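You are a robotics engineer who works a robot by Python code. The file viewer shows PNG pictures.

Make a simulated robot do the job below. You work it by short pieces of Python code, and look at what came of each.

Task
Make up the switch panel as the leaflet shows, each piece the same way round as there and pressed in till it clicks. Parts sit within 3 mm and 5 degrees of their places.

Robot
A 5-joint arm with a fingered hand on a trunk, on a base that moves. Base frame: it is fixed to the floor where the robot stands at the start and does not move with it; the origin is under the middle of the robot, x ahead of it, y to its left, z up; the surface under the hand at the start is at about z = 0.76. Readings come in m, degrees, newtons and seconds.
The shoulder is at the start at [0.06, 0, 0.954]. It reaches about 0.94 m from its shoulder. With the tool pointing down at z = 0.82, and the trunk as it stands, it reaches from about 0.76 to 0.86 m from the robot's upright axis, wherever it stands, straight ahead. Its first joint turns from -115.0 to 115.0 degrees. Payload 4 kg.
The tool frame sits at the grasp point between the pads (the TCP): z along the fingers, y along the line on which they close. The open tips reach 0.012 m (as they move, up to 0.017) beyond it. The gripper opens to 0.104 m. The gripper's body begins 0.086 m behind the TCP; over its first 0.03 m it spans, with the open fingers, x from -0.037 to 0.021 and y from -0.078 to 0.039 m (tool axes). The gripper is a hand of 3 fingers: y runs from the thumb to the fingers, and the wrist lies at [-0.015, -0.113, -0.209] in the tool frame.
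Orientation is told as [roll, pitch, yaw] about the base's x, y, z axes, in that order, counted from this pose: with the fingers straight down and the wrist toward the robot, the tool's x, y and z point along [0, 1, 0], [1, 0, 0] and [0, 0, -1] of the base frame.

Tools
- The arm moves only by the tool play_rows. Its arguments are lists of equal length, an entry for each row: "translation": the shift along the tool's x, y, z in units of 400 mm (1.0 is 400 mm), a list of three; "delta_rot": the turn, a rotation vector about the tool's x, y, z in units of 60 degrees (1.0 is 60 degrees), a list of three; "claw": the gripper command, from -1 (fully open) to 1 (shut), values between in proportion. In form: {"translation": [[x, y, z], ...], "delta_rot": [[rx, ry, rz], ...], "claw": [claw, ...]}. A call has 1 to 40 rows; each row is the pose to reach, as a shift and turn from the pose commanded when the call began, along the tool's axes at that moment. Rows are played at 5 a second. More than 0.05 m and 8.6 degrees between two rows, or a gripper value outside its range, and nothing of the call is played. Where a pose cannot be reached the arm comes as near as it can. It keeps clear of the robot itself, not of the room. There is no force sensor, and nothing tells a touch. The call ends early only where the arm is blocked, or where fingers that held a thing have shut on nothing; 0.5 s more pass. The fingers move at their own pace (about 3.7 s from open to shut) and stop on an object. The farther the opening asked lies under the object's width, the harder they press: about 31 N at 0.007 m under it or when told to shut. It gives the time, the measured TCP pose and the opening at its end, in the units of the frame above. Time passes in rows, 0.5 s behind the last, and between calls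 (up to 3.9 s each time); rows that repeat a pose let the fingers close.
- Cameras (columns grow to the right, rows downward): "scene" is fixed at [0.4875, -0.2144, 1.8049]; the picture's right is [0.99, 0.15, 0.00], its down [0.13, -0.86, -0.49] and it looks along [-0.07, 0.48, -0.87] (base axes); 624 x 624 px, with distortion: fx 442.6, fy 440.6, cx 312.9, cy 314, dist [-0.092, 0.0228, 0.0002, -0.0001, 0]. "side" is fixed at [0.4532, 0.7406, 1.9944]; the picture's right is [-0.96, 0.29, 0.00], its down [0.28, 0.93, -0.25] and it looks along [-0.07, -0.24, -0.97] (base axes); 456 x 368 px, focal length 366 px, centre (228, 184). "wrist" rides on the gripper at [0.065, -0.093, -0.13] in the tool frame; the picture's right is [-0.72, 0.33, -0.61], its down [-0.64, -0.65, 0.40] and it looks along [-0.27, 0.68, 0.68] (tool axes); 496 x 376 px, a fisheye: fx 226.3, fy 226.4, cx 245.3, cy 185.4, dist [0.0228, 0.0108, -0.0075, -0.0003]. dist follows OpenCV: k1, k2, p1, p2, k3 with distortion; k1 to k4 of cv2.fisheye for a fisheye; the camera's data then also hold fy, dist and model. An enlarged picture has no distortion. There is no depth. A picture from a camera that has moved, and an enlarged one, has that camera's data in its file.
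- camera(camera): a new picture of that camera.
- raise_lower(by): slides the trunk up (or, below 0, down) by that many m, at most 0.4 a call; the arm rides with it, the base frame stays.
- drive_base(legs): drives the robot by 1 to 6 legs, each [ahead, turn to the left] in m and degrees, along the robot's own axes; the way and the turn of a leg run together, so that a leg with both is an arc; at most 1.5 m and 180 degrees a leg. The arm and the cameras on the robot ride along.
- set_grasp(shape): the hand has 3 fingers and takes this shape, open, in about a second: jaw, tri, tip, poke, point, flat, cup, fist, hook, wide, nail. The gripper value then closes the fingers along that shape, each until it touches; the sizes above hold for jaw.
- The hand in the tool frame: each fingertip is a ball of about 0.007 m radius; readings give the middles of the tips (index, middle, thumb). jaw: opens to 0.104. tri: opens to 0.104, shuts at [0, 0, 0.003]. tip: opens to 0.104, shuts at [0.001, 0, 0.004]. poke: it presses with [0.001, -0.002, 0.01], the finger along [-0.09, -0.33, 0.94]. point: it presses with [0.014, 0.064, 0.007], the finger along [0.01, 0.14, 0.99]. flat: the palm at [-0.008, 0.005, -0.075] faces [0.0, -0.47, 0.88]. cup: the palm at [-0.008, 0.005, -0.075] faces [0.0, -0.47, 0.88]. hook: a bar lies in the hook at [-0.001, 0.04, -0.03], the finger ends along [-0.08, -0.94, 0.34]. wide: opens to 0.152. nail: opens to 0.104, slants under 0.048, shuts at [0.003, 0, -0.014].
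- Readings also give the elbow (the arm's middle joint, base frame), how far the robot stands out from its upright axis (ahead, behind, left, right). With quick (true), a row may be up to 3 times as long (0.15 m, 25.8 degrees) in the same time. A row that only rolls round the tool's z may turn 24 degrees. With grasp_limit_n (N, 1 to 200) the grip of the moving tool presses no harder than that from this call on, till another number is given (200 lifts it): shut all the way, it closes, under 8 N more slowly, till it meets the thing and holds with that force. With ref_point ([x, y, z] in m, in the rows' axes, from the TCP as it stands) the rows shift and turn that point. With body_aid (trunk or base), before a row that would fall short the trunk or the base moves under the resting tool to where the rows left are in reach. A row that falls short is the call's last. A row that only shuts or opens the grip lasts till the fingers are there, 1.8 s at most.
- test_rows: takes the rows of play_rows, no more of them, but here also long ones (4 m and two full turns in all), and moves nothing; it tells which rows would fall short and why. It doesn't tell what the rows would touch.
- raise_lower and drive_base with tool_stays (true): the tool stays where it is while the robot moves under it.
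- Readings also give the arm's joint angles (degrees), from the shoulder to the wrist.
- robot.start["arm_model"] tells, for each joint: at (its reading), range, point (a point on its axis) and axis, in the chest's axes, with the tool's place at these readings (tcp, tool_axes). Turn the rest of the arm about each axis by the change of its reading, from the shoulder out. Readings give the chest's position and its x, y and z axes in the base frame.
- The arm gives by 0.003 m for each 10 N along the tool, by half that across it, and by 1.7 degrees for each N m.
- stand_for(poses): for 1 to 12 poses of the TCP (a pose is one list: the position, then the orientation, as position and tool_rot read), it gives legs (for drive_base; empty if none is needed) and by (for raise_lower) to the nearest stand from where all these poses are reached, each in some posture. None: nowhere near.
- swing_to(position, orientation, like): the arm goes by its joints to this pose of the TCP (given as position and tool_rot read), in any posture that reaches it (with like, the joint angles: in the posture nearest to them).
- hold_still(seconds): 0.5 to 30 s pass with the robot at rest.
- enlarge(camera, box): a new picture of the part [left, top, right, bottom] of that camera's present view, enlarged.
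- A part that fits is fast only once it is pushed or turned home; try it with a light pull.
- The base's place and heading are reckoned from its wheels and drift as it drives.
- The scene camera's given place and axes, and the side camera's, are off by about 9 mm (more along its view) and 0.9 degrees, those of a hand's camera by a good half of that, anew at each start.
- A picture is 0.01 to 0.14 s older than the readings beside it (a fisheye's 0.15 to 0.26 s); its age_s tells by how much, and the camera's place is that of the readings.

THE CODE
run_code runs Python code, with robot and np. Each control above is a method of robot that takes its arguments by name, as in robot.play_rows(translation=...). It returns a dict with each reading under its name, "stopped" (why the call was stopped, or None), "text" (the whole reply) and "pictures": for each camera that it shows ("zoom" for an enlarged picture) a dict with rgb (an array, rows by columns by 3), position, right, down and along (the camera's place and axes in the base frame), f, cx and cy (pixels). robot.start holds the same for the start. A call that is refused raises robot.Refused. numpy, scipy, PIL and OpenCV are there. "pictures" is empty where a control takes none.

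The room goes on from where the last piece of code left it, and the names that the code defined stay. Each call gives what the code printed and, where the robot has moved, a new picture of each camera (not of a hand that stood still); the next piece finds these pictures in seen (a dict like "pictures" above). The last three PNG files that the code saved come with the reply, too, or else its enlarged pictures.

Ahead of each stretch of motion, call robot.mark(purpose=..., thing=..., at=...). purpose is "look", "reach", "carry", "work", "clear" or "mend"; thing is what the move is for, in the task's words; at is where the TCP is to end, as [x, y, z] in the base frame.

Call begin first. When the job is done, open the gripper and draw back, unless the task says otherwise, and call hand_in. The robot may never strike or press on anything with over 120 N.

Request:
begin()

```text
The code runs in /workdir/runs/start0.
time_s: 0.0
position: [0.5644, 0.0129, 1.019]
tool_rot: [-0.1, 0.0, -0.1]
gripper_width: 0.1035
shape: jaw
fingertips: [[0.0059, 0.0576, 0.0034], [-0.0109, 0.0593, 0.0051], [-0.0004, -0.0588, 0.0022]]
joint angles: [0.1, 0.4, 0.0, 106.0, 0.0, 36.5, -0.1]
elbow: [0.0989, 0.0036, 1.2907]
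trunk travel left (down, up): [-0.467, 0.523]
robot x, y, heading: [-0.0017, -0.0009, -0.1]
stands out: [0.64, 0.286, 0.326, 0.326]
chest position: [-0.0001, -0.0004, 0.9542]
chest axes: [[1.0, 0.0, 0.0], [0.0, 1.0, -0.0001], [0.0, 0.0001, 1.0]]
at 0 s; pictures: scene, wrist, side
```

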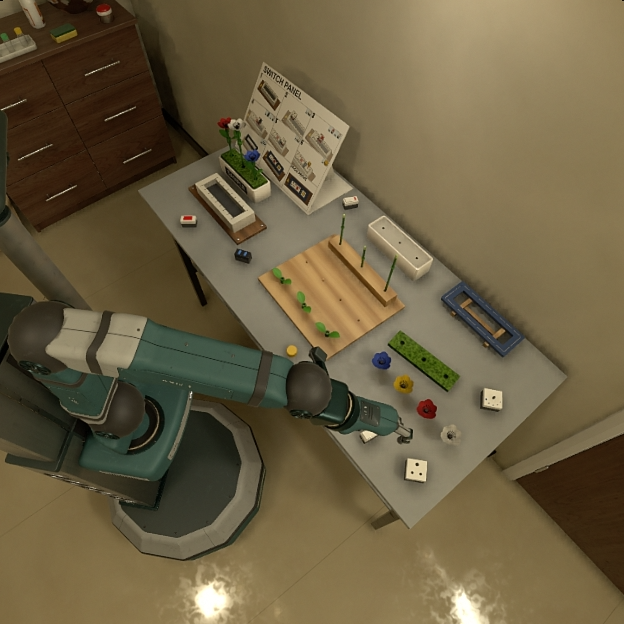

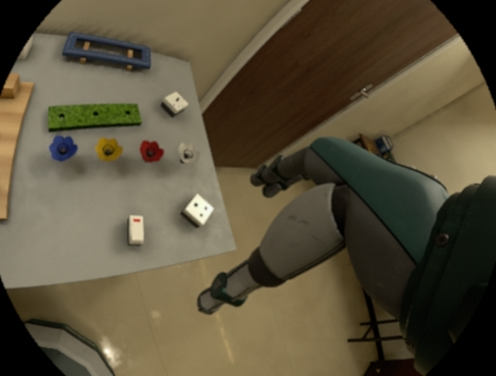

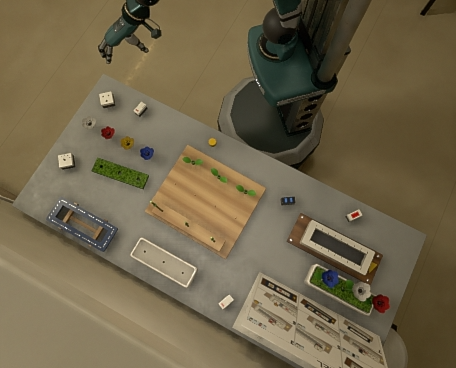

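```python
from PIL import Image
import json
print({k:(v if k not in('pictures',) else list(v)) for k,v in robot.start.items()})
def save(p,name): Image.fromarray(p['rgb']).save(name)
r=robot.enlarge(camera='scene',box=[230,55,370,215]); print(r['text']); z=r['pictures']['zoom']; print(z['rgb'].shape); save(z,'a.png')
r=robot.enlarge(camera='side',box=[225,260,400,368]); save(r['pictures']['zoom'],'b.png')
r=robot.enlarge(camera='scene',box=[170,160,280,270]); save(r['pictures']['zoom'],'c.png')
```

```text
{'stopped': None, 'text': 'time_s: 0.0\nposition: [0.5644, 0.0129, 1.019]\ntool_rot: [-0.1, 0.0, -0.1]\ngripper_width: 0.1035\nshape: jaw\nfingertips: [[0.0059, 0.0576, 0.0034], [-0.0109, 0.0593, 0.0051], [-0.0004, -0.0588, 0.0022]]\njoint angles: [0.1, 0.4, 0.0, 106.0, 0.0, 36.5, -0.1]\nelbow: [0.0989, 0.0036, 1.2907]\ntrunk travel left (down, up): [-0.467, 0.523]\nrobot x, y, heading: [-0.0017, -0.0009, -0.1]\nstands out: [0.64, 0.286, 0.326, 0.326]\nchest position: [-0.0001, -0.0004, 0.9542]\nchest axes: [[1.0, 0.0, 0.0], [0.0, 1.0, -0.0001], [0.0, 0.0001, 1.0]]', 'time_s': 0.0, 'position': [0.5644, 0.0129, 1.019], 'tool_rot': [-0.1, 0.0, -0.1], 'gripper_width': 0.1035, 'shape': 'jaw', 'fingertips': [[0.0059, 0.0576, 0.0034], [-0.0109, 0.0593, 0.0051], [-0.0004, -0.0588, 0.0022]], 'joint angles': [0.1, 0.4, 0.0, 106.0, 0.0, 36.5, -0.1], 'elbow': [0.0989, 0.0036, 1.2907], 'trunk travel left (down, up)': [-0.467, 0.523], 'robot x, y, heading': [-0.0017, -0.0009, -0.1], 'stands out': [0.64, 0.286, 0.326, 0.326], 'chest position': [-0.0001, -0.0004, 0.9542], 'chest axes': [[1.0, 0.0, 0.0], [0.0, 1.0, -0.0001], [0.0, 0.0001, 1.0]], 'pictures': ['scene', 'wrist', 'side'], 'arm_model': {'at': [0.15, 0.44, 0.0, 106.02, 0.0, 36.54, -0.12], 'range': [[-112.0, 112.0], [-18.0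, 155.0], [0.0, 0.0], [2.0, 147.0], [0.0, 0.0], [-115.0, 115.0], [-172.0, 172.0]], 'point': [[0.06, -0.0001, -0.0999], [0.06, -0.0001, 0.0001], [0.0608, -0.0001, 0.1019], [0.1, -0.0002, 0.3391], [0.2194, -0.0005, 0.3428], [0.4506, -0.0011, 0.2745], [0.4928, -0.0012, 0.2186]], 'axis': [[0.0, 0.0001, -1.0], [0.0026, 1.0, 0.0001], [0.0, 0.0, 0.0], [0.0026, 1.0, 0.0001], [0.0, 0.0, 0.0], [0.0026, 1.0, 0.0001], [0.6018, -0.0015, -0.7987]], 'slides': [False, False, False, False, False, False, False], 'tcp': [0.5641, 0.0136, 0.0652], 'tool_axes': [[0.001, 1.0, -0.0011], [1.0, -0.001, 0.0], [0.0, -0.0011, -1.0]]}}
3.68 times; it has an f, cx and cy of its own
(624, 624, 3)
at 0 s; pictures: a.png, b.png, c.png
```

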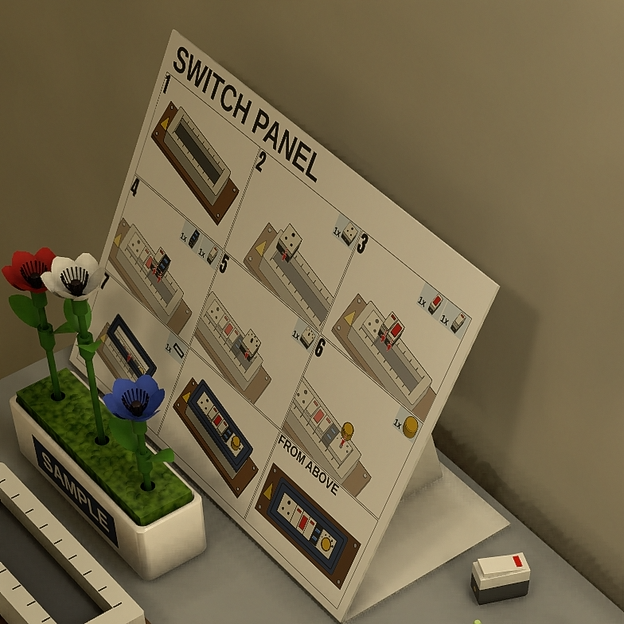

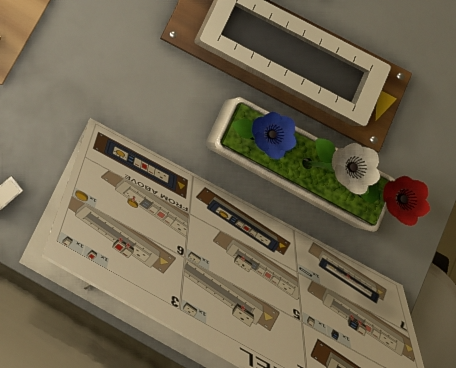

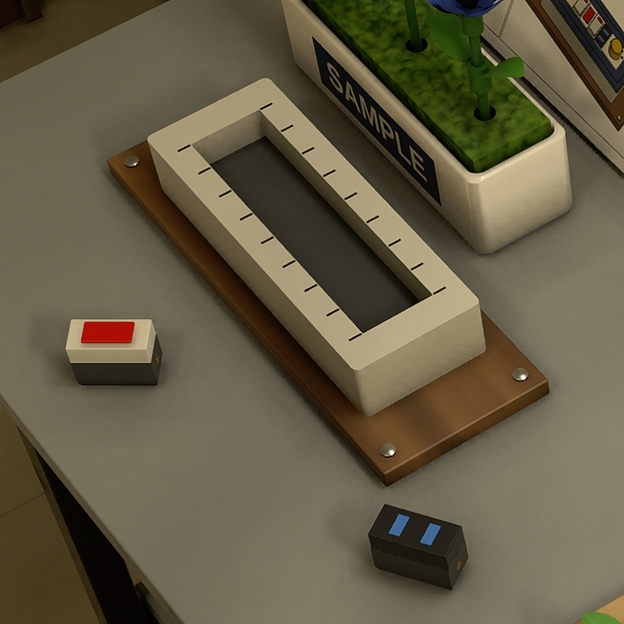

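```python
import cv2
def zoom(cam,box,name=None):
    z=robot.enlarge(camera=cam,box=[int(b) for b in box])['pictures']['zoom']
    if name: save(z,name)
    return z
z=zoom('scene',[230,55,370,215])
print({k:v for k,v in z.items() if k!='rgb'})
print({k:v for k,v in robot.start['pictures']['scene'].items() if k!='rgb'})
print({k:v for k,v in robot.start['pictures']['wrist'].items() if k!='rgb'})
z1=zoom('scene',[240,60,320,140],'a.png')
z2=zoom('scene',[275,95,355,175],'b.png')
z3=zoom('scene',[255,135,335,215],'c.png')
```

```text
{'position': array([ 0.4875, -0.2144,  1.8049]), 'right': array([0.9891, 0.147 , 0.    ]), 'down': array([ 0.1281, -0.8621, -0.4902]), 'along': array([-0.072 ,  0.4849, -0.8716]), 'f': 1629.6, 'cx': 361.2, 'cy': 991.8, 'age_s': 0.105}
{'position': array([ 0.4875, -0.2144,  1.8049]), 'right': array([0.9891, 0.147 , 0.    ]), 'down': array([ 0.1281, -0.8621, -0.4902]), 'along': array([-0.072 ,  0.4849, -0.8716]), 'f': 442.6, 'cx': 312.9, 'cy': 314.0, 'fy': 440.6, 'dist': array([-0.092 ,  0.0228,  0.0002, -0.0001,  0.    ]), 'model': 'radial', 'age_s': 0.105}
{'position': array([0.4713, 0.0786, 1.1504]), 'right': array([ 0.3258, -0.7186,  0.6144]), 'down': array([-0.6529, -0.641 , -0.4035]), 'along': array([ 0.6838, -0.2697, -0.678 ]), 'f': 226.3, 'cx': 245.3, 'cy': 185.4, 'fy': 226.4, 'dist': array([ 0.0228,  0.0108, -0.0075, -0.0003]), 'model': 'fisheye', 'age_s': 0.164}
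at 0 s; pictures: a.png, b.png, c.png
```

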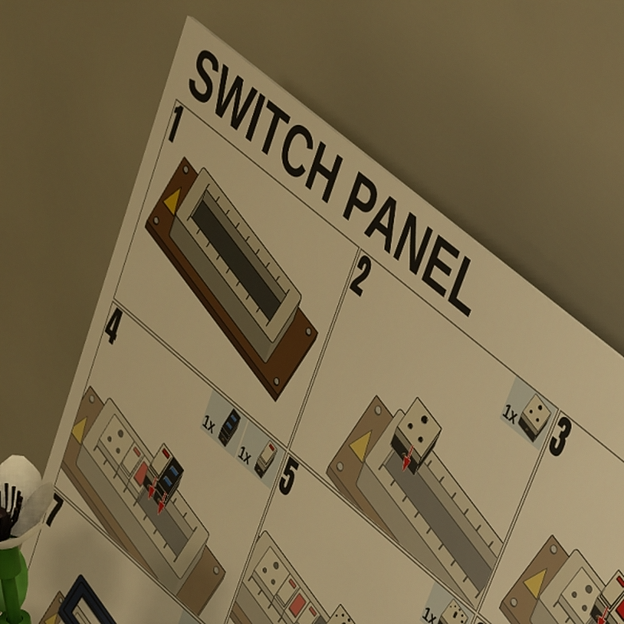

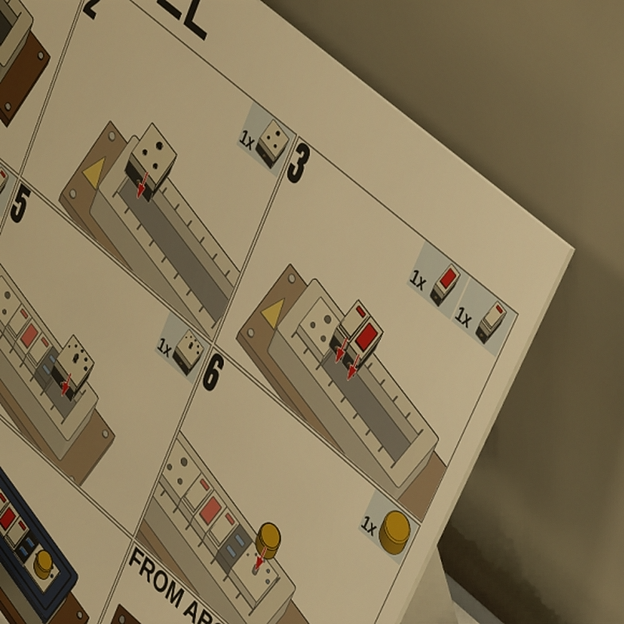

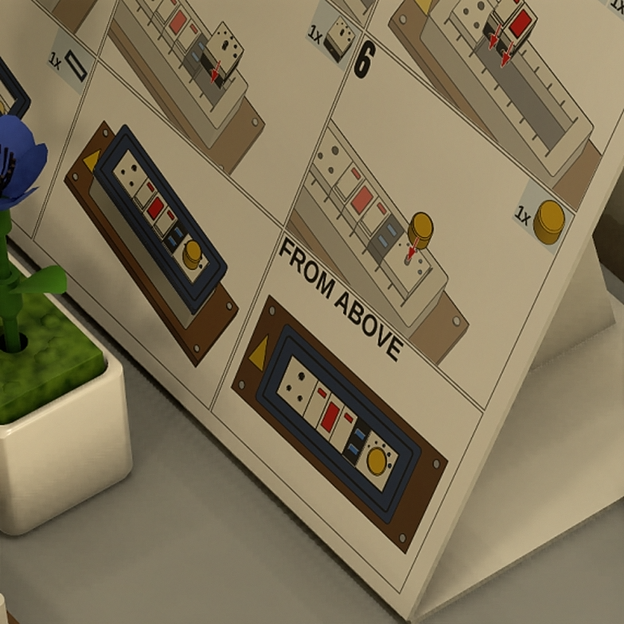

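```python
def Rcam(p): return np.stack([p['right'],p['down'],p['along']])
def Kof(p): return np.array([[p['f'],0,p['cx']],[0,p.get('fy',p['f']),p['cy']],[0,0,1.]])
def ray(p,u,v):
    pts=np.array([[[u,v]]],float)
    if p.get('model')=='fisheye': x,y=cv2.fisheye.undistortPoints(pts,Kof(p),np.array(p['dist'],float))[0,0]
    elif 'dist' in p: x,y=cv2.undistortPoints(pts,Kof(p),np.array(p['dist'],float))[0,0]
    else: x,y=(u-p['cx'])/p['f'],(v-p['cy'])/p.get('fy',p['f'])
    d=Rcam(p).T@np.array([x,y,1.]); return d/np.linalg.norm(d)
def hit(p,u,v,z):
    d=ray(p,u,v); o=np.array(p['position']); return o+d*(z-o[2])/d[2]
def proj(p,P):
    P=np.atleast_2d(np.array(P,float)); c=(P-np.array(p['position']))@Rcam(p).T
    x=c[:,0]/c[:,2]; y=c[:,1]/c[:,2]
    if p.get('model')=='fisheye':
        r=np.hypot(c[:,0],c[:,1]); th=np.arctan2(r,c[:,2]); k=p['dist']
        td=th*(1+k[0]*th**2+k[1]*th**4+k[2]*th**6+k[3]*th**8); x=c[:,0]/(r+1e-12)*td; y=c[:,1]/(r+1e-12)*td
    elif 'dist' in p:
        k1,k2,p1,p2,k3=p['dist']; r2=x*x+y*y; g=1+k1*r2+k2*r2*r2+k3*r2**3
        x,y=x*g+2*p1*x*y+p2*(r2+2*x*x),y*g+p1*(r2+2*y*y)+2*p2*x*y
    return np.stack([x*p['f']+p['cx'],y*p.get('fy',p['f'])+p['cy']],1)
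def tri(obs):
    A=np.zeros((3,3));b=np.zeros(3)
    for p,u,v in obs:
        d=ray(p,u,v);M=np.eye(3)-np.outer(d,d);A+=M;b+=M@np.array(p['position'])
    X=np.linalg.solve(A,b)
    return X,[round(float(np.linalg.norm(np.cross(X-np.array(p['position']),ray(p,u,v)))),4) for p,u,v in obs]
# leaflet corners in z
cor=[(174,29),(500,287),(341,622),(69,361)]
dirs=np.array([Rcam(z)@ray(z,*c) for c in cor]); nd=dirs[:,:2]/dirs[:,2:]
W,Hh=1800,1500
Hm=cv2.getPerspectiveTransform(np.float32([[0,0],[W,0],[W,Hh],[0,Hh]]),np.float32(nd))
out=np.zeros((Hh,W,3),np.uint8)
for zz in [z,zoom('scene',[232,110,312,190]),z1,z2,z3]:
    M=Kof(zz)@Hm
    w=cv2.warpPerspective(zz['rgb'],M,(W,Hh),flags=cv2.WARP_INVERSE_MAP|cv2.INTER_CUBIC)
    m=cv2.warpPerspective(np.ones((624,624),np.uint8),M,(W,Hh),flags=cv2.WARP_INVERSE_MAP|cv2.INTER_NEAREST)
    m=cv2.erode(m,np.ones((9,9),np.uint8))
    out[m>0]=w[m>0]
out=np.clip(out*1.5,0,255).astype(np.uint8)
Image.fromarray(out).save('a.png')
Image.fromarray(out[1020:,1180:]).resize((1240,960),Image.BICUBIC).save('b.png')
leaf=out
```

```text
at 0 s; pictures: a.png, b.png
```

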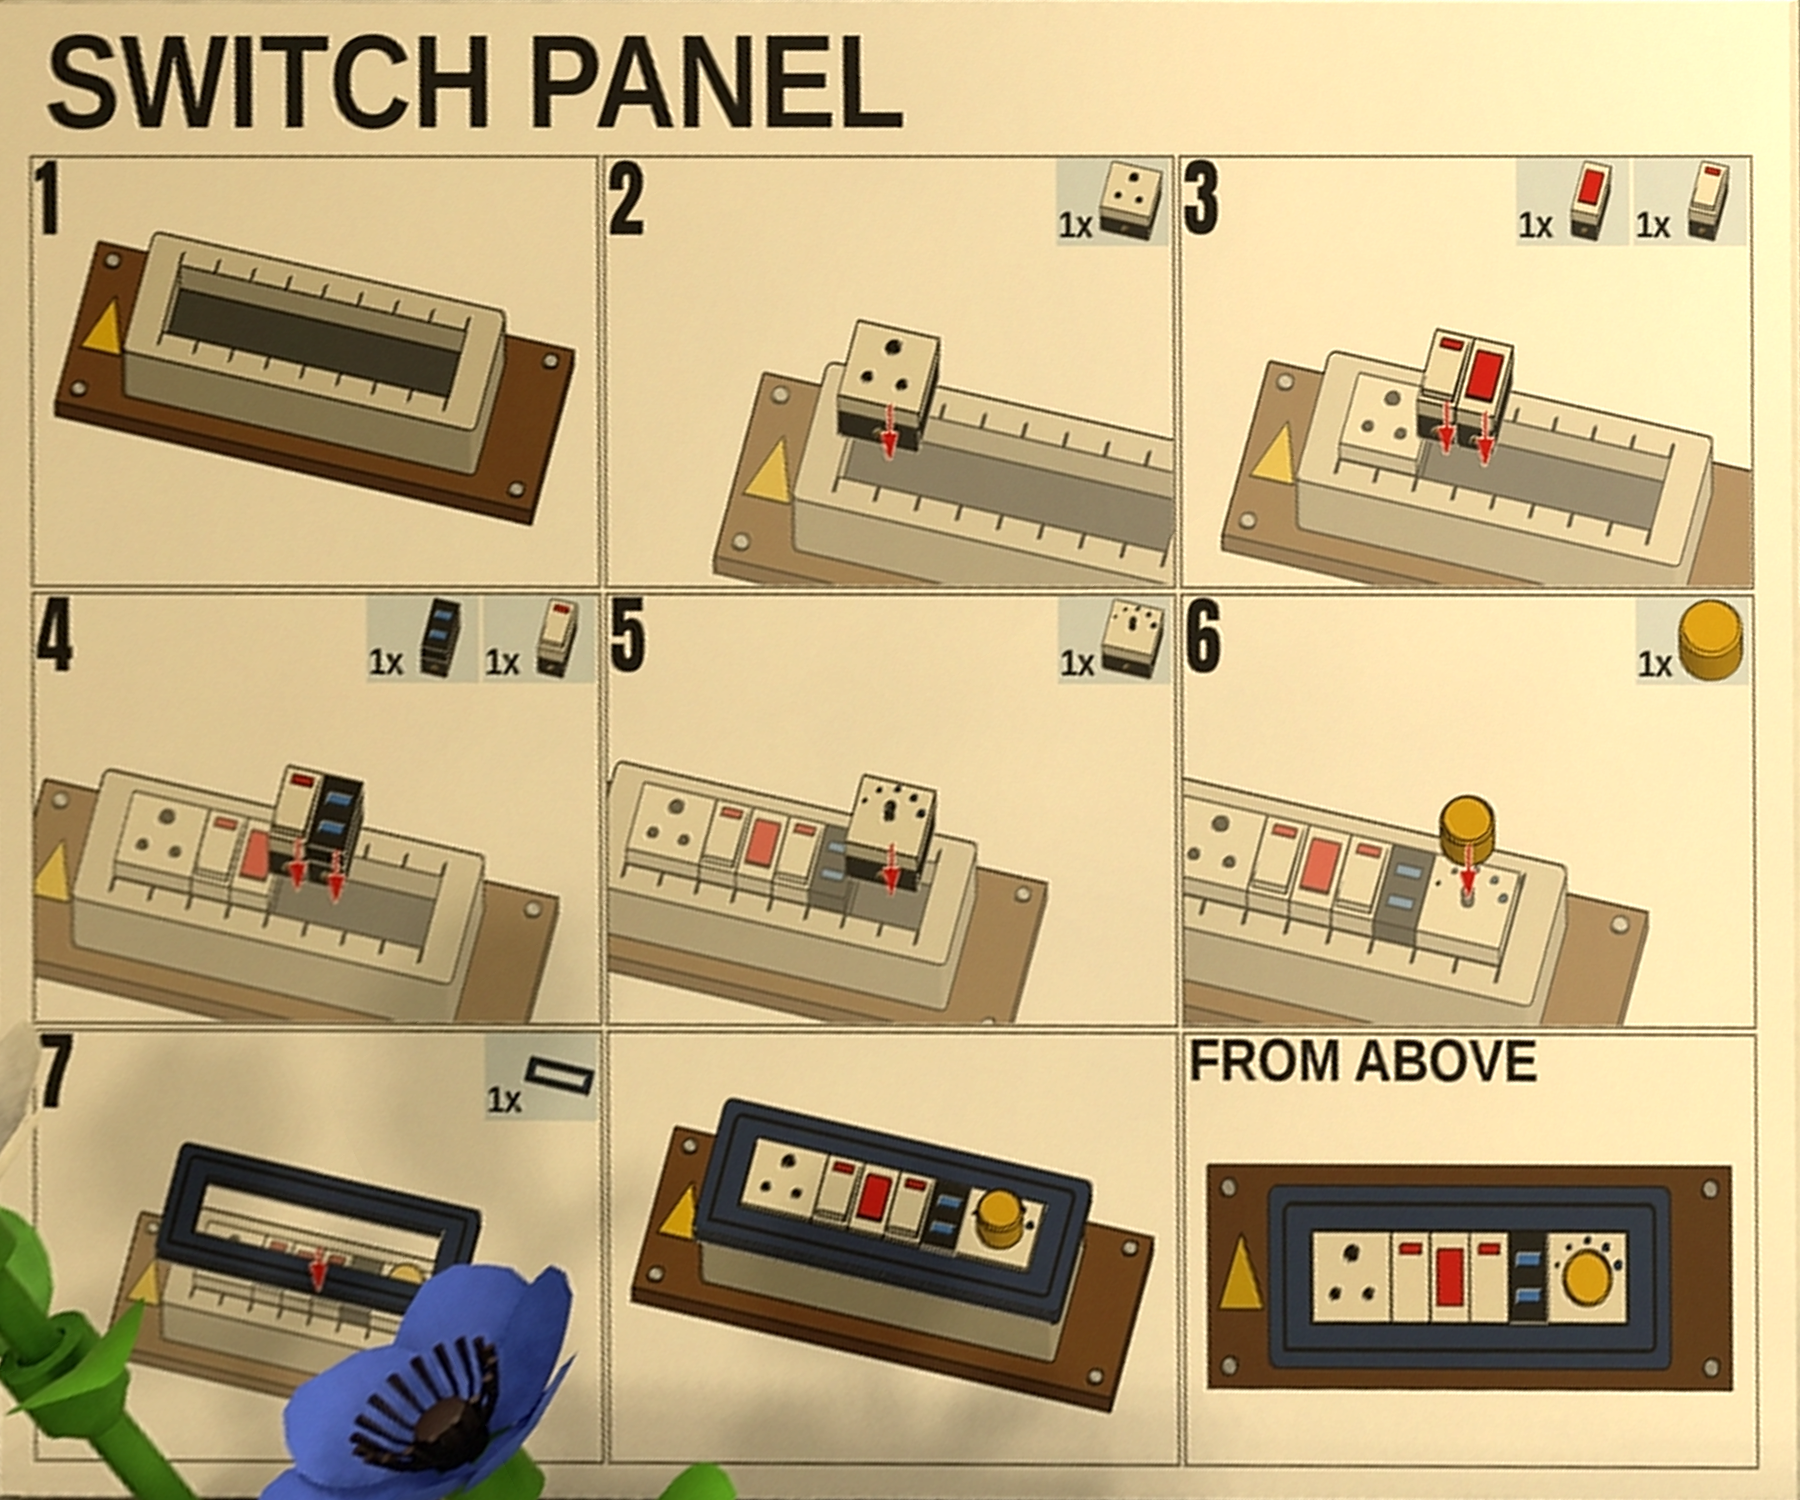

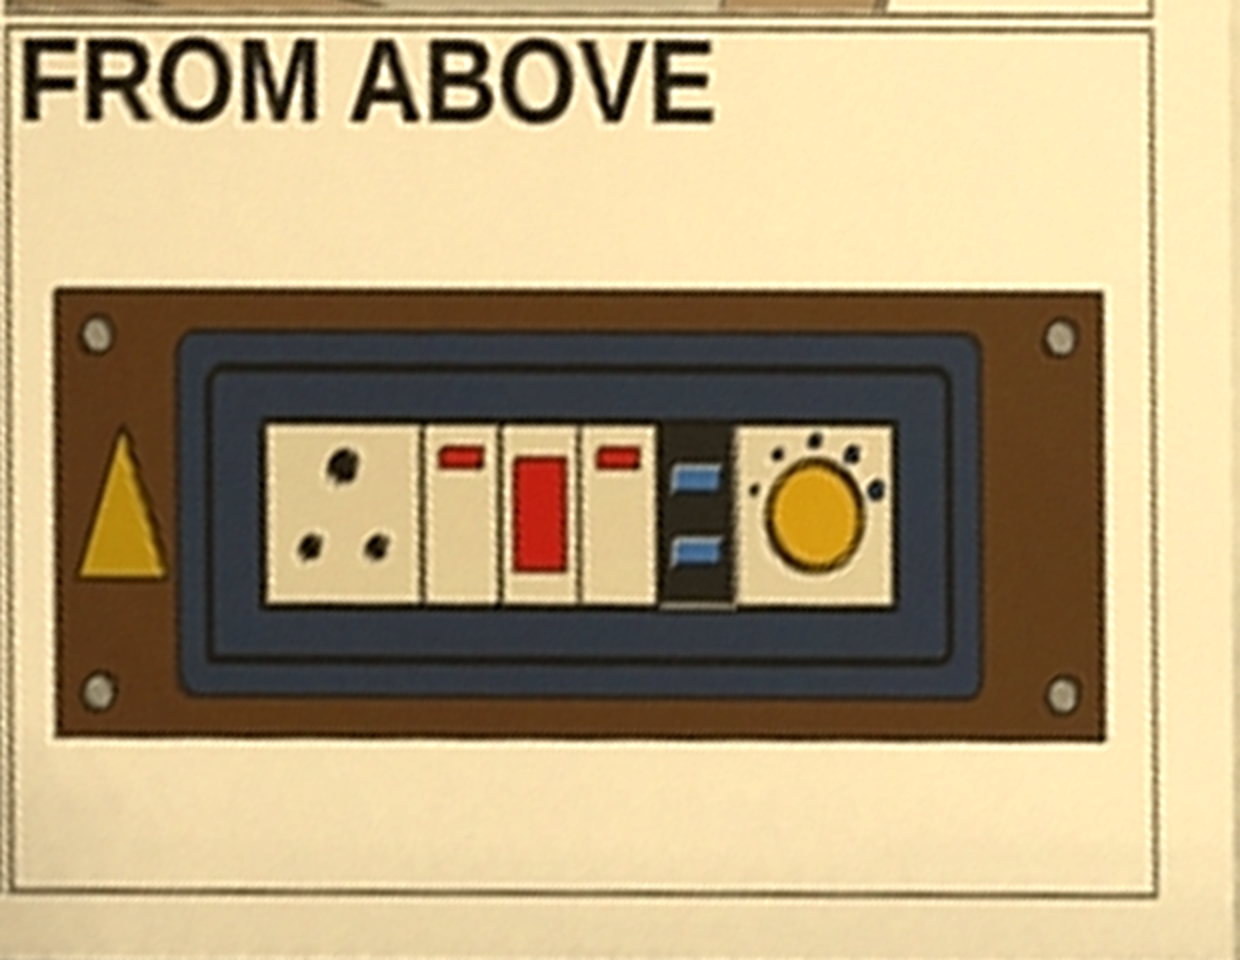

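```python
def mont(ims,cols,name,size=None):
    ims=[np.array(Image.fromarray(i).resize(size,Image.BICUBIC)) if size else i for i in ims]
    h=max(i.shape[0] for i in ims);w=max(i.shape[1] for i in ims)
    rows=(len(ims)+cols-1)//cols; o=np.zeros((rows*h,cols*w,3),np.uint8)
    for k,i in enumerate(ims): o[(k//cols)*h:(k//cols)*h+i.shape[0],(k%cols)*w:(k%cols)*w+i.shape[1]]=i
    Image.fromarray(o).save(name)
def zc(cam,u,v,h): 
    if cam=='scene': return zoom(cam,[u-h,v-h,u+h,v+h])
    if cam=='side': return zoom(cam,[u-h*1.24,v-h,u+h*1.24,v+h])
    return zoom(cam,[u-h*1.32,v-h,u+h*1.32,v+h])
S={}
for n,(u,v,h) in dict(sock=(416,470,26),dim=(491,399,26),sw1=(350,203,26),red=(188,221,26),usb=(243,256,26),knob=(291,351,26),frame=(482,319,52),sw2=(368,436,26),panel=(227,207,52)).items():
    S[n]=zc('scene',u,v,h)
mont([p['rgb'] for p in S.values()],3,'a.png')
D={}
for n,(u,v,h) in dict(sock=(107,99,20),dim=(66,161,20),sw1=(226,302,20),red=(354,215,20),usb=(289,200,20),knob=(212,142,20),frame=(82,224,40),sw2=(141,108,20),panel=(335,247,44)).items():
    D[n]=zc('side',u,v,h)
mont([p['rgb'] for p in D.values()],3,'b.png')
print([p['f'] for p in S.values()],[p['f'] for p in D.values()])
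```

```text
[5012.8, 4997.0, 5168.1, 5118.1, 5227.8, 5271.4, 2540.6, 5134.6, 2563.2] [3364.8, 3364.8, 3364.8, 3364.8, 3364.8, 3364.8, 1682.4, 3364.8, 1529.5]
at 0 s; pictures: a.png, b.png
```

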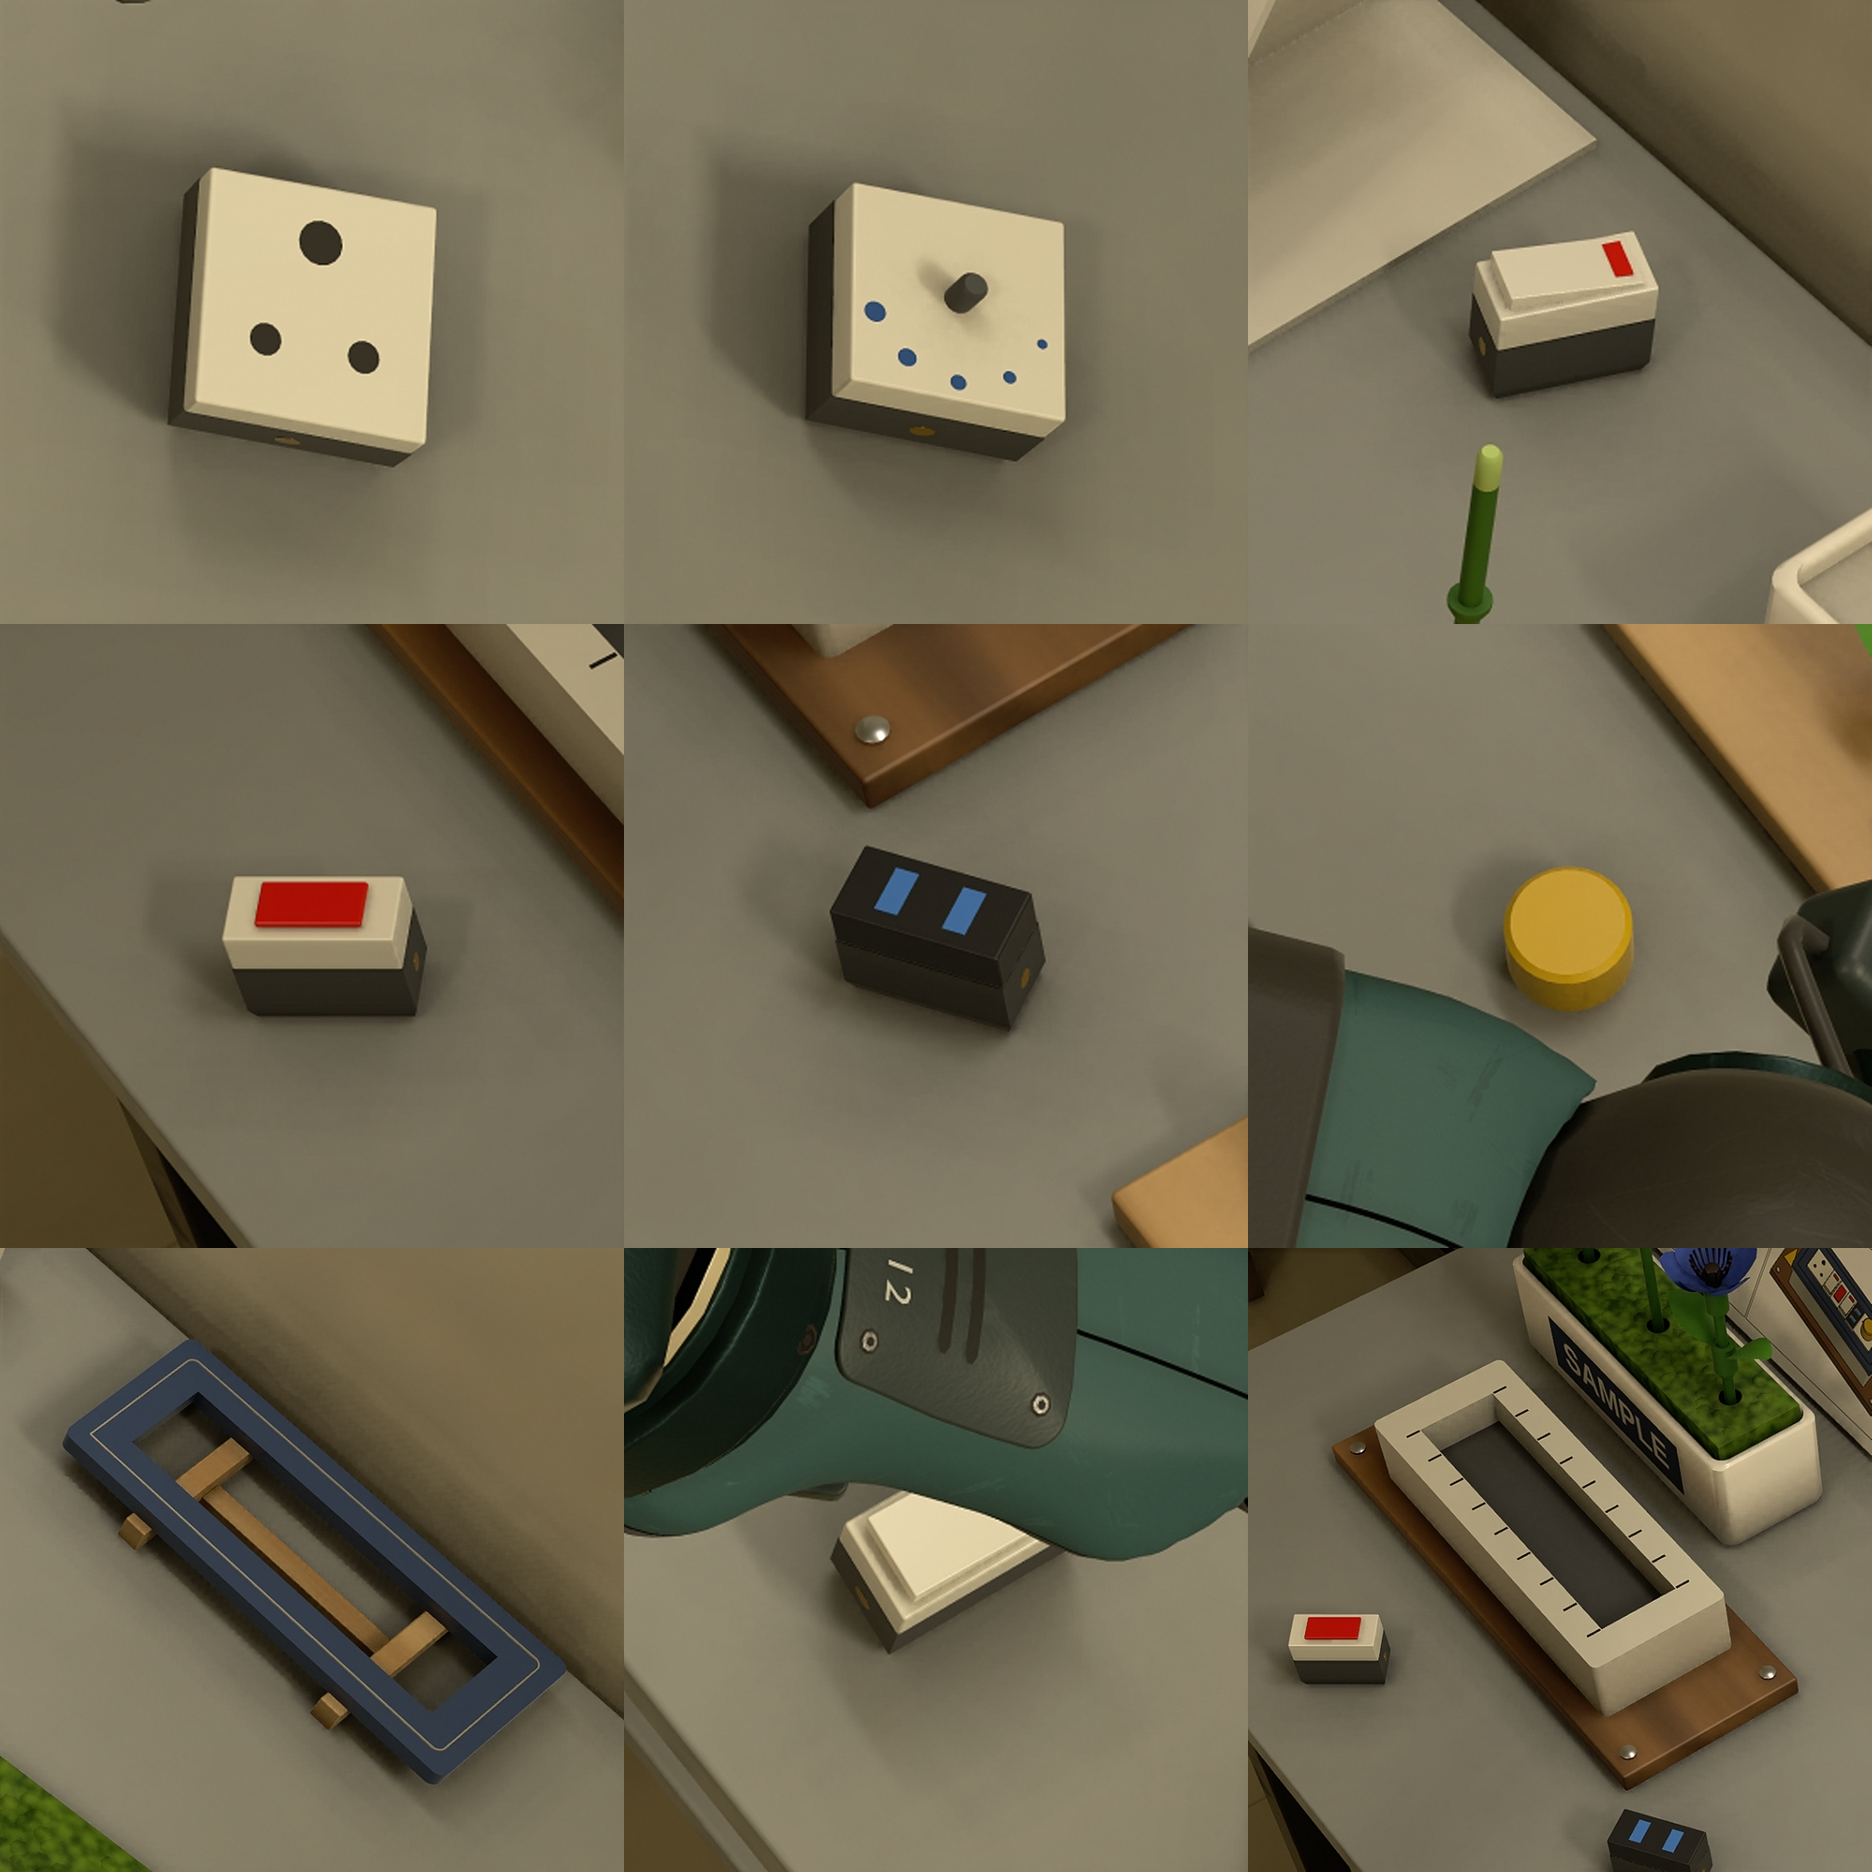

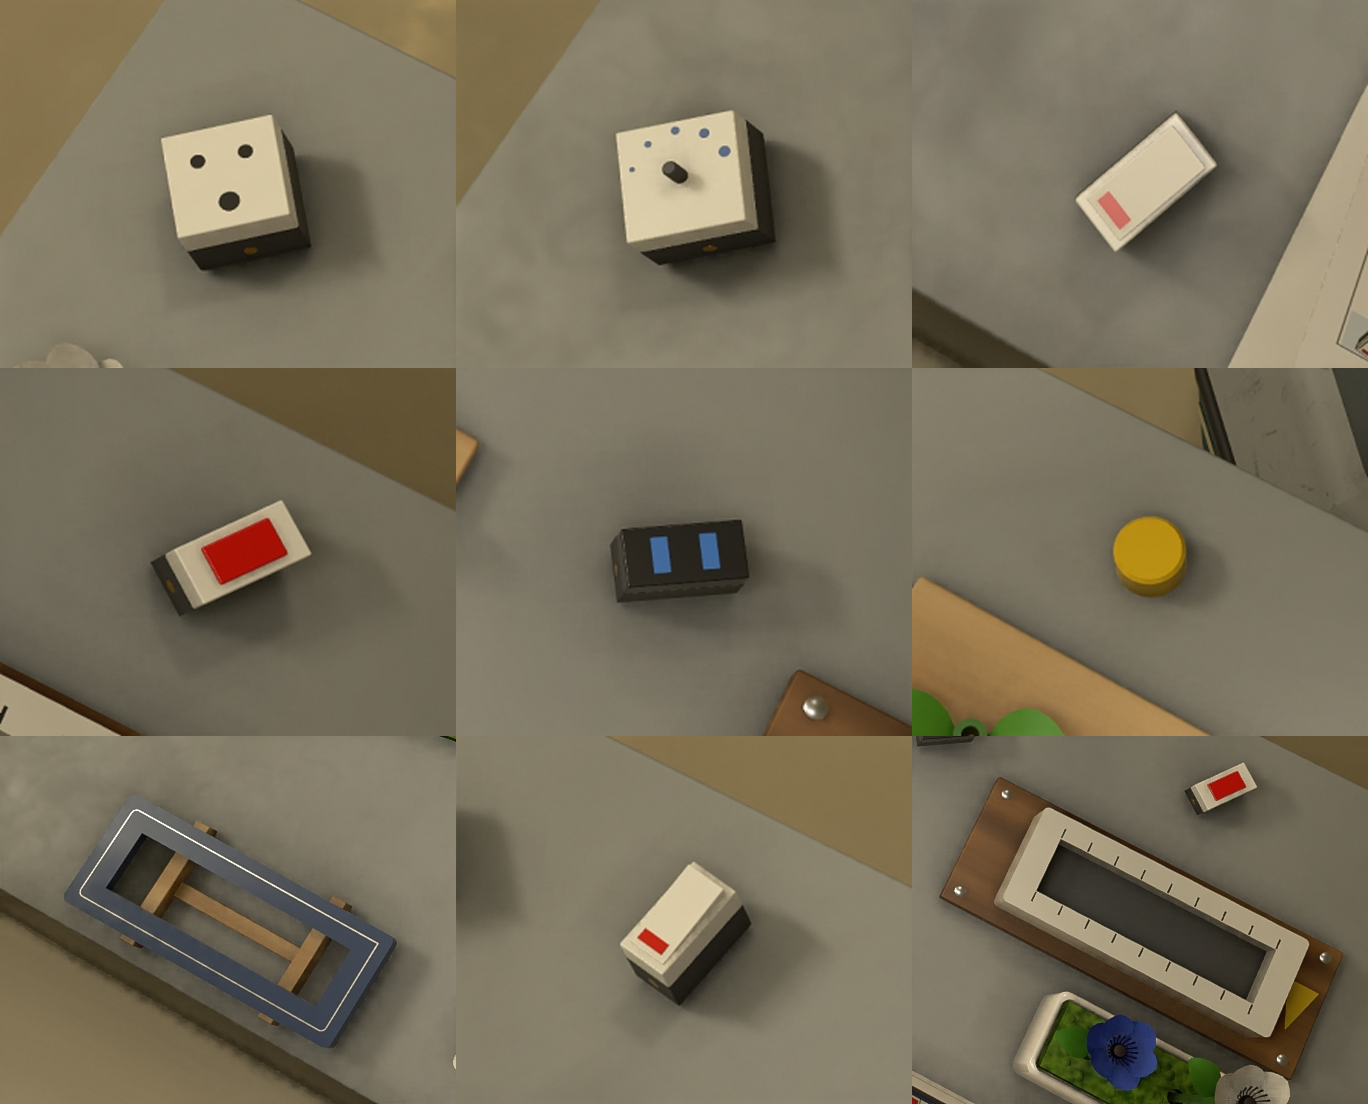

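```python
np.set_printoptions(precision=4,suppress=True,linewidth=160)
sc=robot.start['pictures']['scene']; sd=robot.start['pictures']['side']; wr=robot.start['pictures']['wrist']
def t2(n,a,b,n2=None): return tri([(S[n],a[0]%624,a[1]%624),(D[n2 or n],b[0]%456,b[1]%368)])
print('sock',t2('sock',(320.5,243),(229,201)),t2('sock',(265.5,339),(245,151)),t2('sock',(363.5,357),(197.5,161)))
print('dim',t2('dim',(875,311.5),(724.5,151.5)),t2('dim',(1042,344),(632,169.5)))
print('sw1',t2('sw1',(1617.5,258.5),(1114,210.5)))
print('red',t2('red',(311.5,902),(244.5,550.5)))
print('usb',t2('usb',(896.5,891.5),(709.5,551)),t2('usb',(964,911),(660.5,555)))
print('knob',t2('knob',(1567.5,921.5),(1150,549)))
print('screws',t2('panel',(1358,1448),(1325,958)),t2('panel',(1628,1752),(1005,794)),t2('panel',(1768,1672),(959,891)))
for a,b in [((139,190),(426,235)),((411,528),(104,74)),((567,377),(13,205))]: print('table',tri([(sc,*a),(sd,*b)]))
# floor map
def topview(p,z,x0,x1,y0,y1,res):
    xs=np.arange(x0,x1,res);ys=np.arange(y1,y0,-res);X,Y=np.meshgrid(xs,ys)
    uv=proj(p,np.stack([X.ravel(),Y.ravel(),np.full(X.size,z)],1)).reshape(*X.shape,2).astype(np.float32)
    return cv2.remap(p['rgb'],uv[...,0],uv[...,1],cv2.INTER_CUBIC)
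def grid(im,x0,x1,y0,y1,res,st):
    im=im.copy()
    for x in np.arange(np.ceil(x0/st)*st,x1,st):
        u=int(round((x-x0)/res)); cv2.line(im,(u,0),(u,im.shape[0]),(255,255,255),1); cv2.putText(im,f'{x:.1f}',(u+2,12),0,.45,(255,255,0),1)
    for y in np.arange(np.ceil(y0/st)*st,y1,st):
        v=int(round((y1-y)/res)); cv2.line(im,(0,v),(im.shape[1],v),(255,255,255),1); cv2.putText(im,f'{y:.1f}',(2,v-2),0,.45,(255,255,0),1)
    return im
a=(-1.6,1.8,-1.0,2.2,0.004)
mont([grid(topview(p,0,*a),*a,0.5) for p in (sc,sd)],2,'a.png')
a=(-0.5,1.2,-0.3,1.3,0.002)
mont([grid(topview(p,0.76,*a),*a,0.2) for p in (sc,sd)],2,'b.png')
H0s=zc('scene',385,420,52);H0d=zc('side',128,34,33)
mont([H0s['rgb'],H0d['rgb'],zoom('wrist',[170,120,430,320])['rgb']],3,'c.png')
```

```text
sock (array([0.6999, 0.0078, 0.7591]), [0.0027, 0.0027]) (array([ 0.6895, -0.0122,  0.7589]), [0.0024, 0.0024]) (array([ 0.7086, -0.0129,  0.7595]), [0.0024, 0.0024])
dim (array([0.8667, 0.1886, 0.7626]), [0.0051, 0.0051]) (array([0.9016, 0.1862, 0.7636]), [0.0052, 0.0052])
sw1 (array([0.4833, 0.8192, 0.7508]), [0.0115, 0.0115])
red (array([-0.0373,  0.6662,  0.741 ]), [0.0082, 0.0082])
usb (array([0.1594, 0.5535, 0.745 ]), [0.0077, 0.0077]) (array([0.1778, 0.5498, 0.7454]), [0.0078, 0.0078])
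knob (array([0.3646, 0.2643, 0.7347]), [0.0053, 0.0053])
screws (array([-0.0733,  0.8217,  0.7151]), [0.0096, 0.0096]) (array([0.1364, 0.6188, 0.7248]), [0.0093, 0.0093]) (array([0.1994, 0.6843, 0.7249]), [0.0096, 0.0096])
table (array([-0.2672,  0.8025,  0.6995]), [0.0088, 0.0088])
table (array([ 0.6966, -0.1284,  0.7239]), [0.0009, 0.0009])
table (array([1.0994, 0.2918, 0.733 ]), [0.0057, 0.0057])
at 0 s; pictures: a.png, b.png, c.png
```

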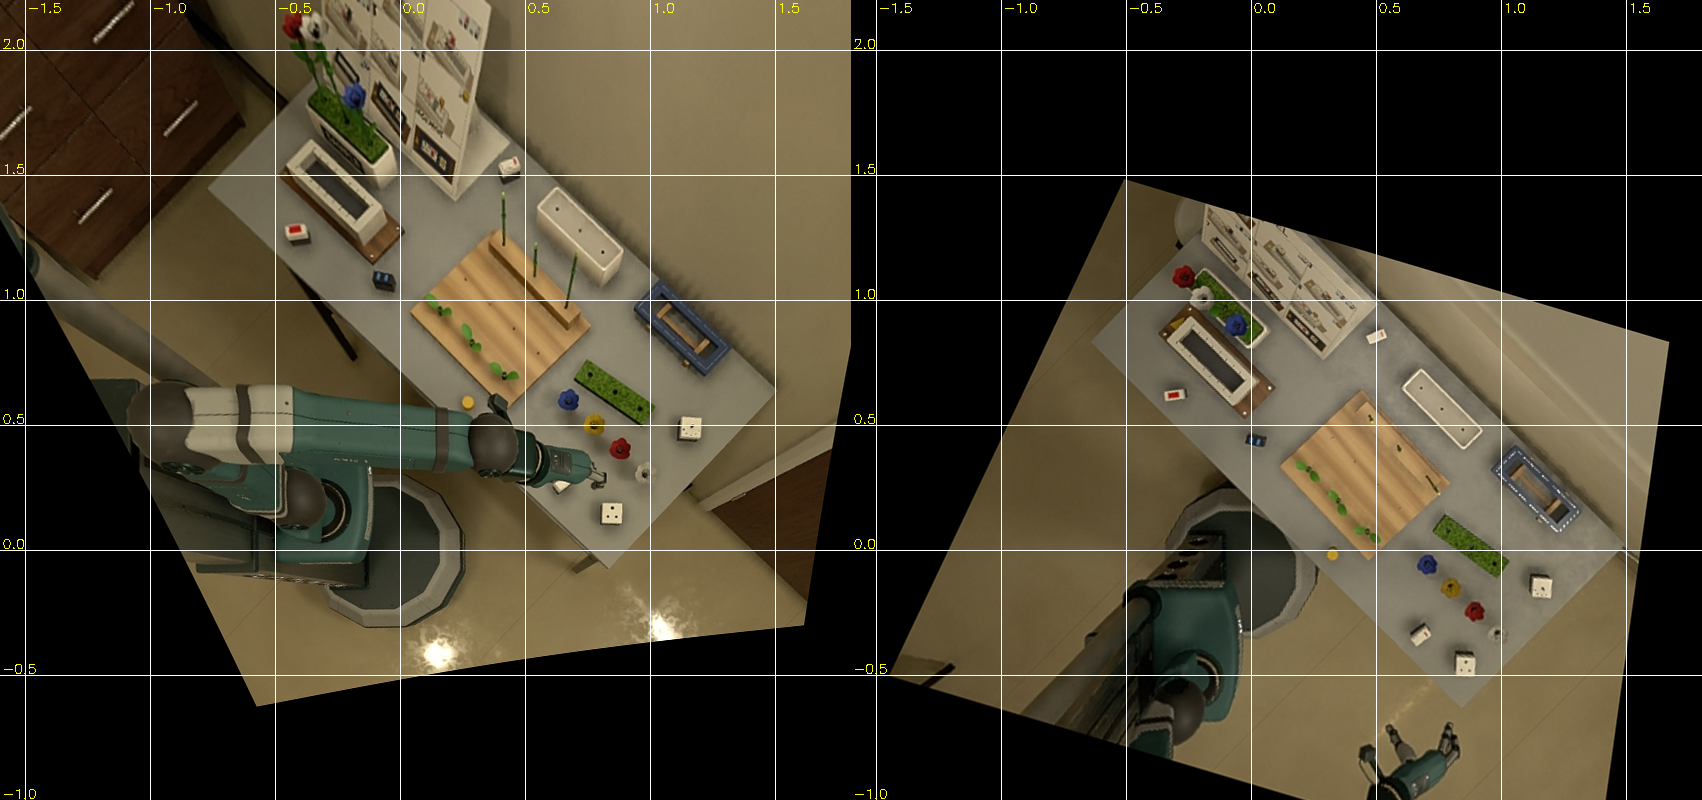

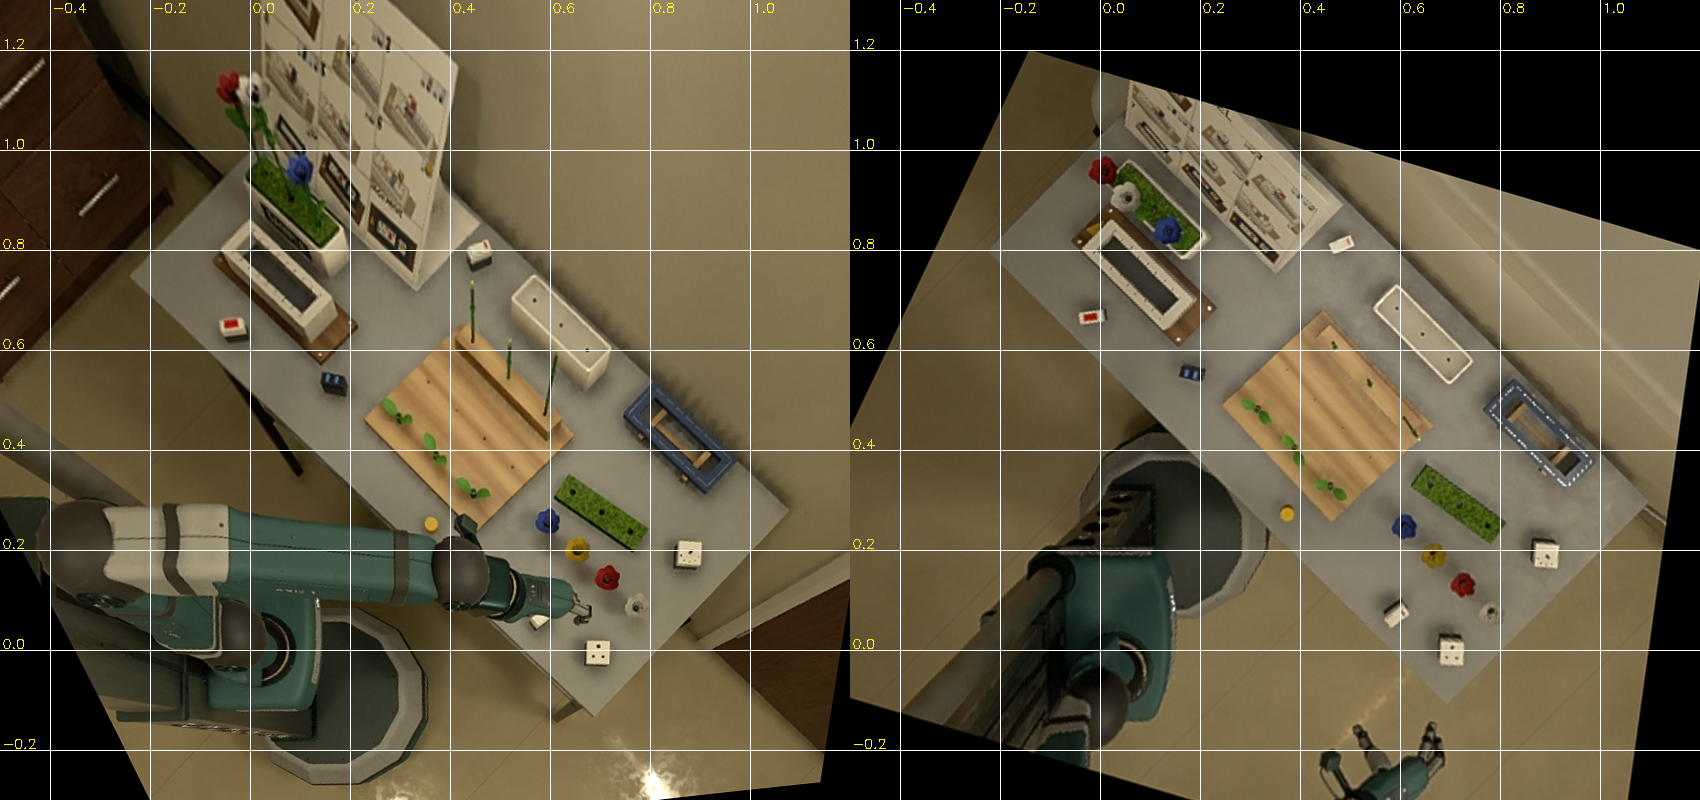

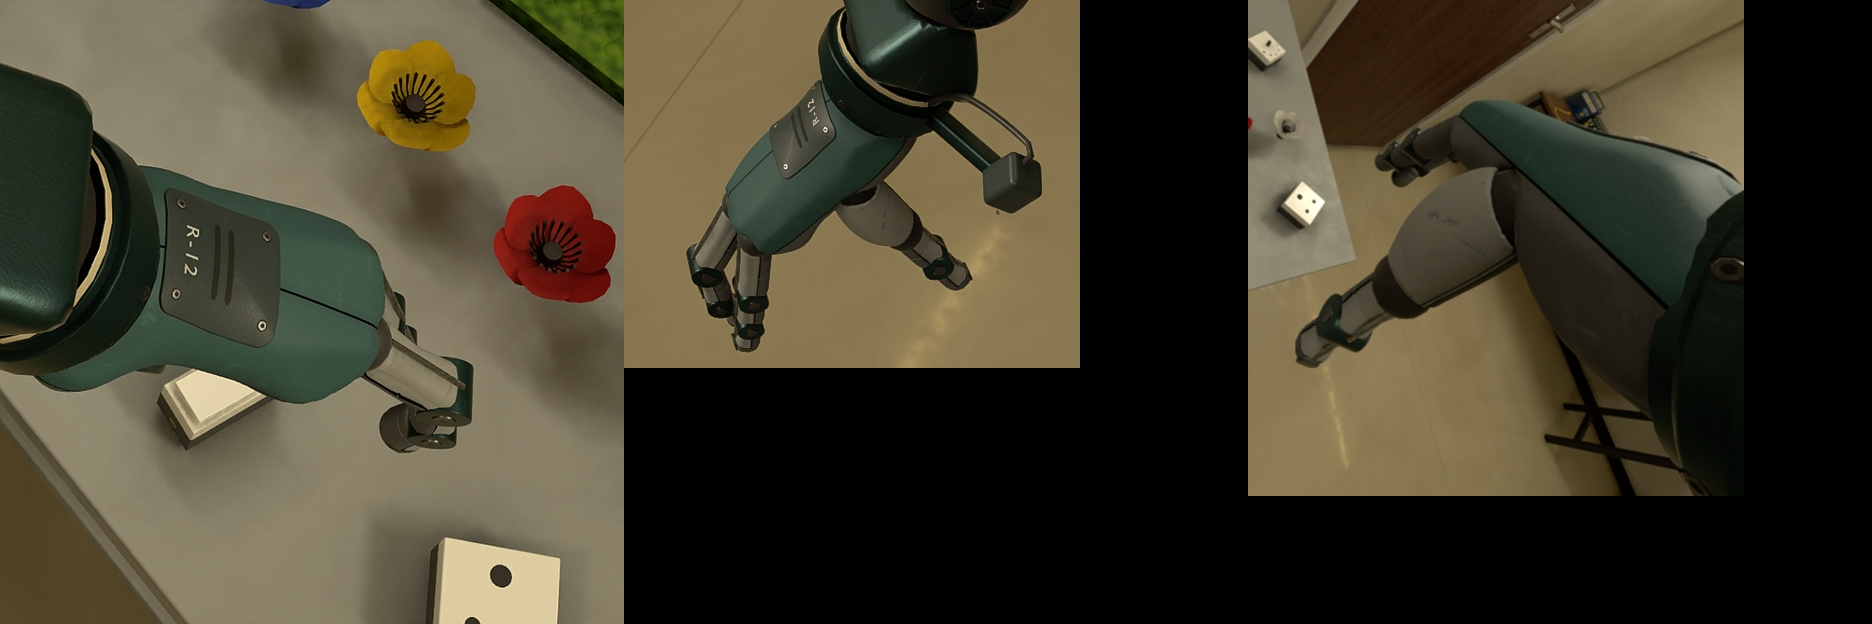

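```python
W0={}
for n,(u,v,h) in dict(sock=(197,210,25),dim=(174,103,25),sw2=(136,229,25),frame=(107,52,40),fing=(272,178,28),thumb=(215,296,28)).items():
    W0[n]=zc('wrist',u,v,h)
print({k:v for k,v in W0['sock'].items() if k!='rgb'})
mont([p['rgb'] for p in W0.values()],3,'a.png')
S['hand']=zc('scene',380,415,36); D['hand']=zc('side',122,36,30)
S['holes']=zc('scene',336,300,36); D['holes']=zc('side',209,196,30)
S['pot']=zc('scene',399,243,36); D['pot']=zc('side',164,262,30)
mont([S[k]['rgb'] for k in('hand','holes','pot')],3,'b.png')
mont([D[k]['rgb'] for k in('hand','holes','pot')],2,'c.png',size=(912,736))
```

```text
{'position': array([0.4713, 0.0786, 1.1504]), 'right': array([ 0.3258, -0.7186,  0.6144]), 'down': array([-0.6529, -0.641 , -0.4035]), 'along': array([ 0.6838, -0.2697, -0.678 ]), 'f': 1586.0, 'cx': 603.0, 'cy': 65.4, 'age_s': 0.164}
at 0 s; pictures: a.png, b.png, c.png
```

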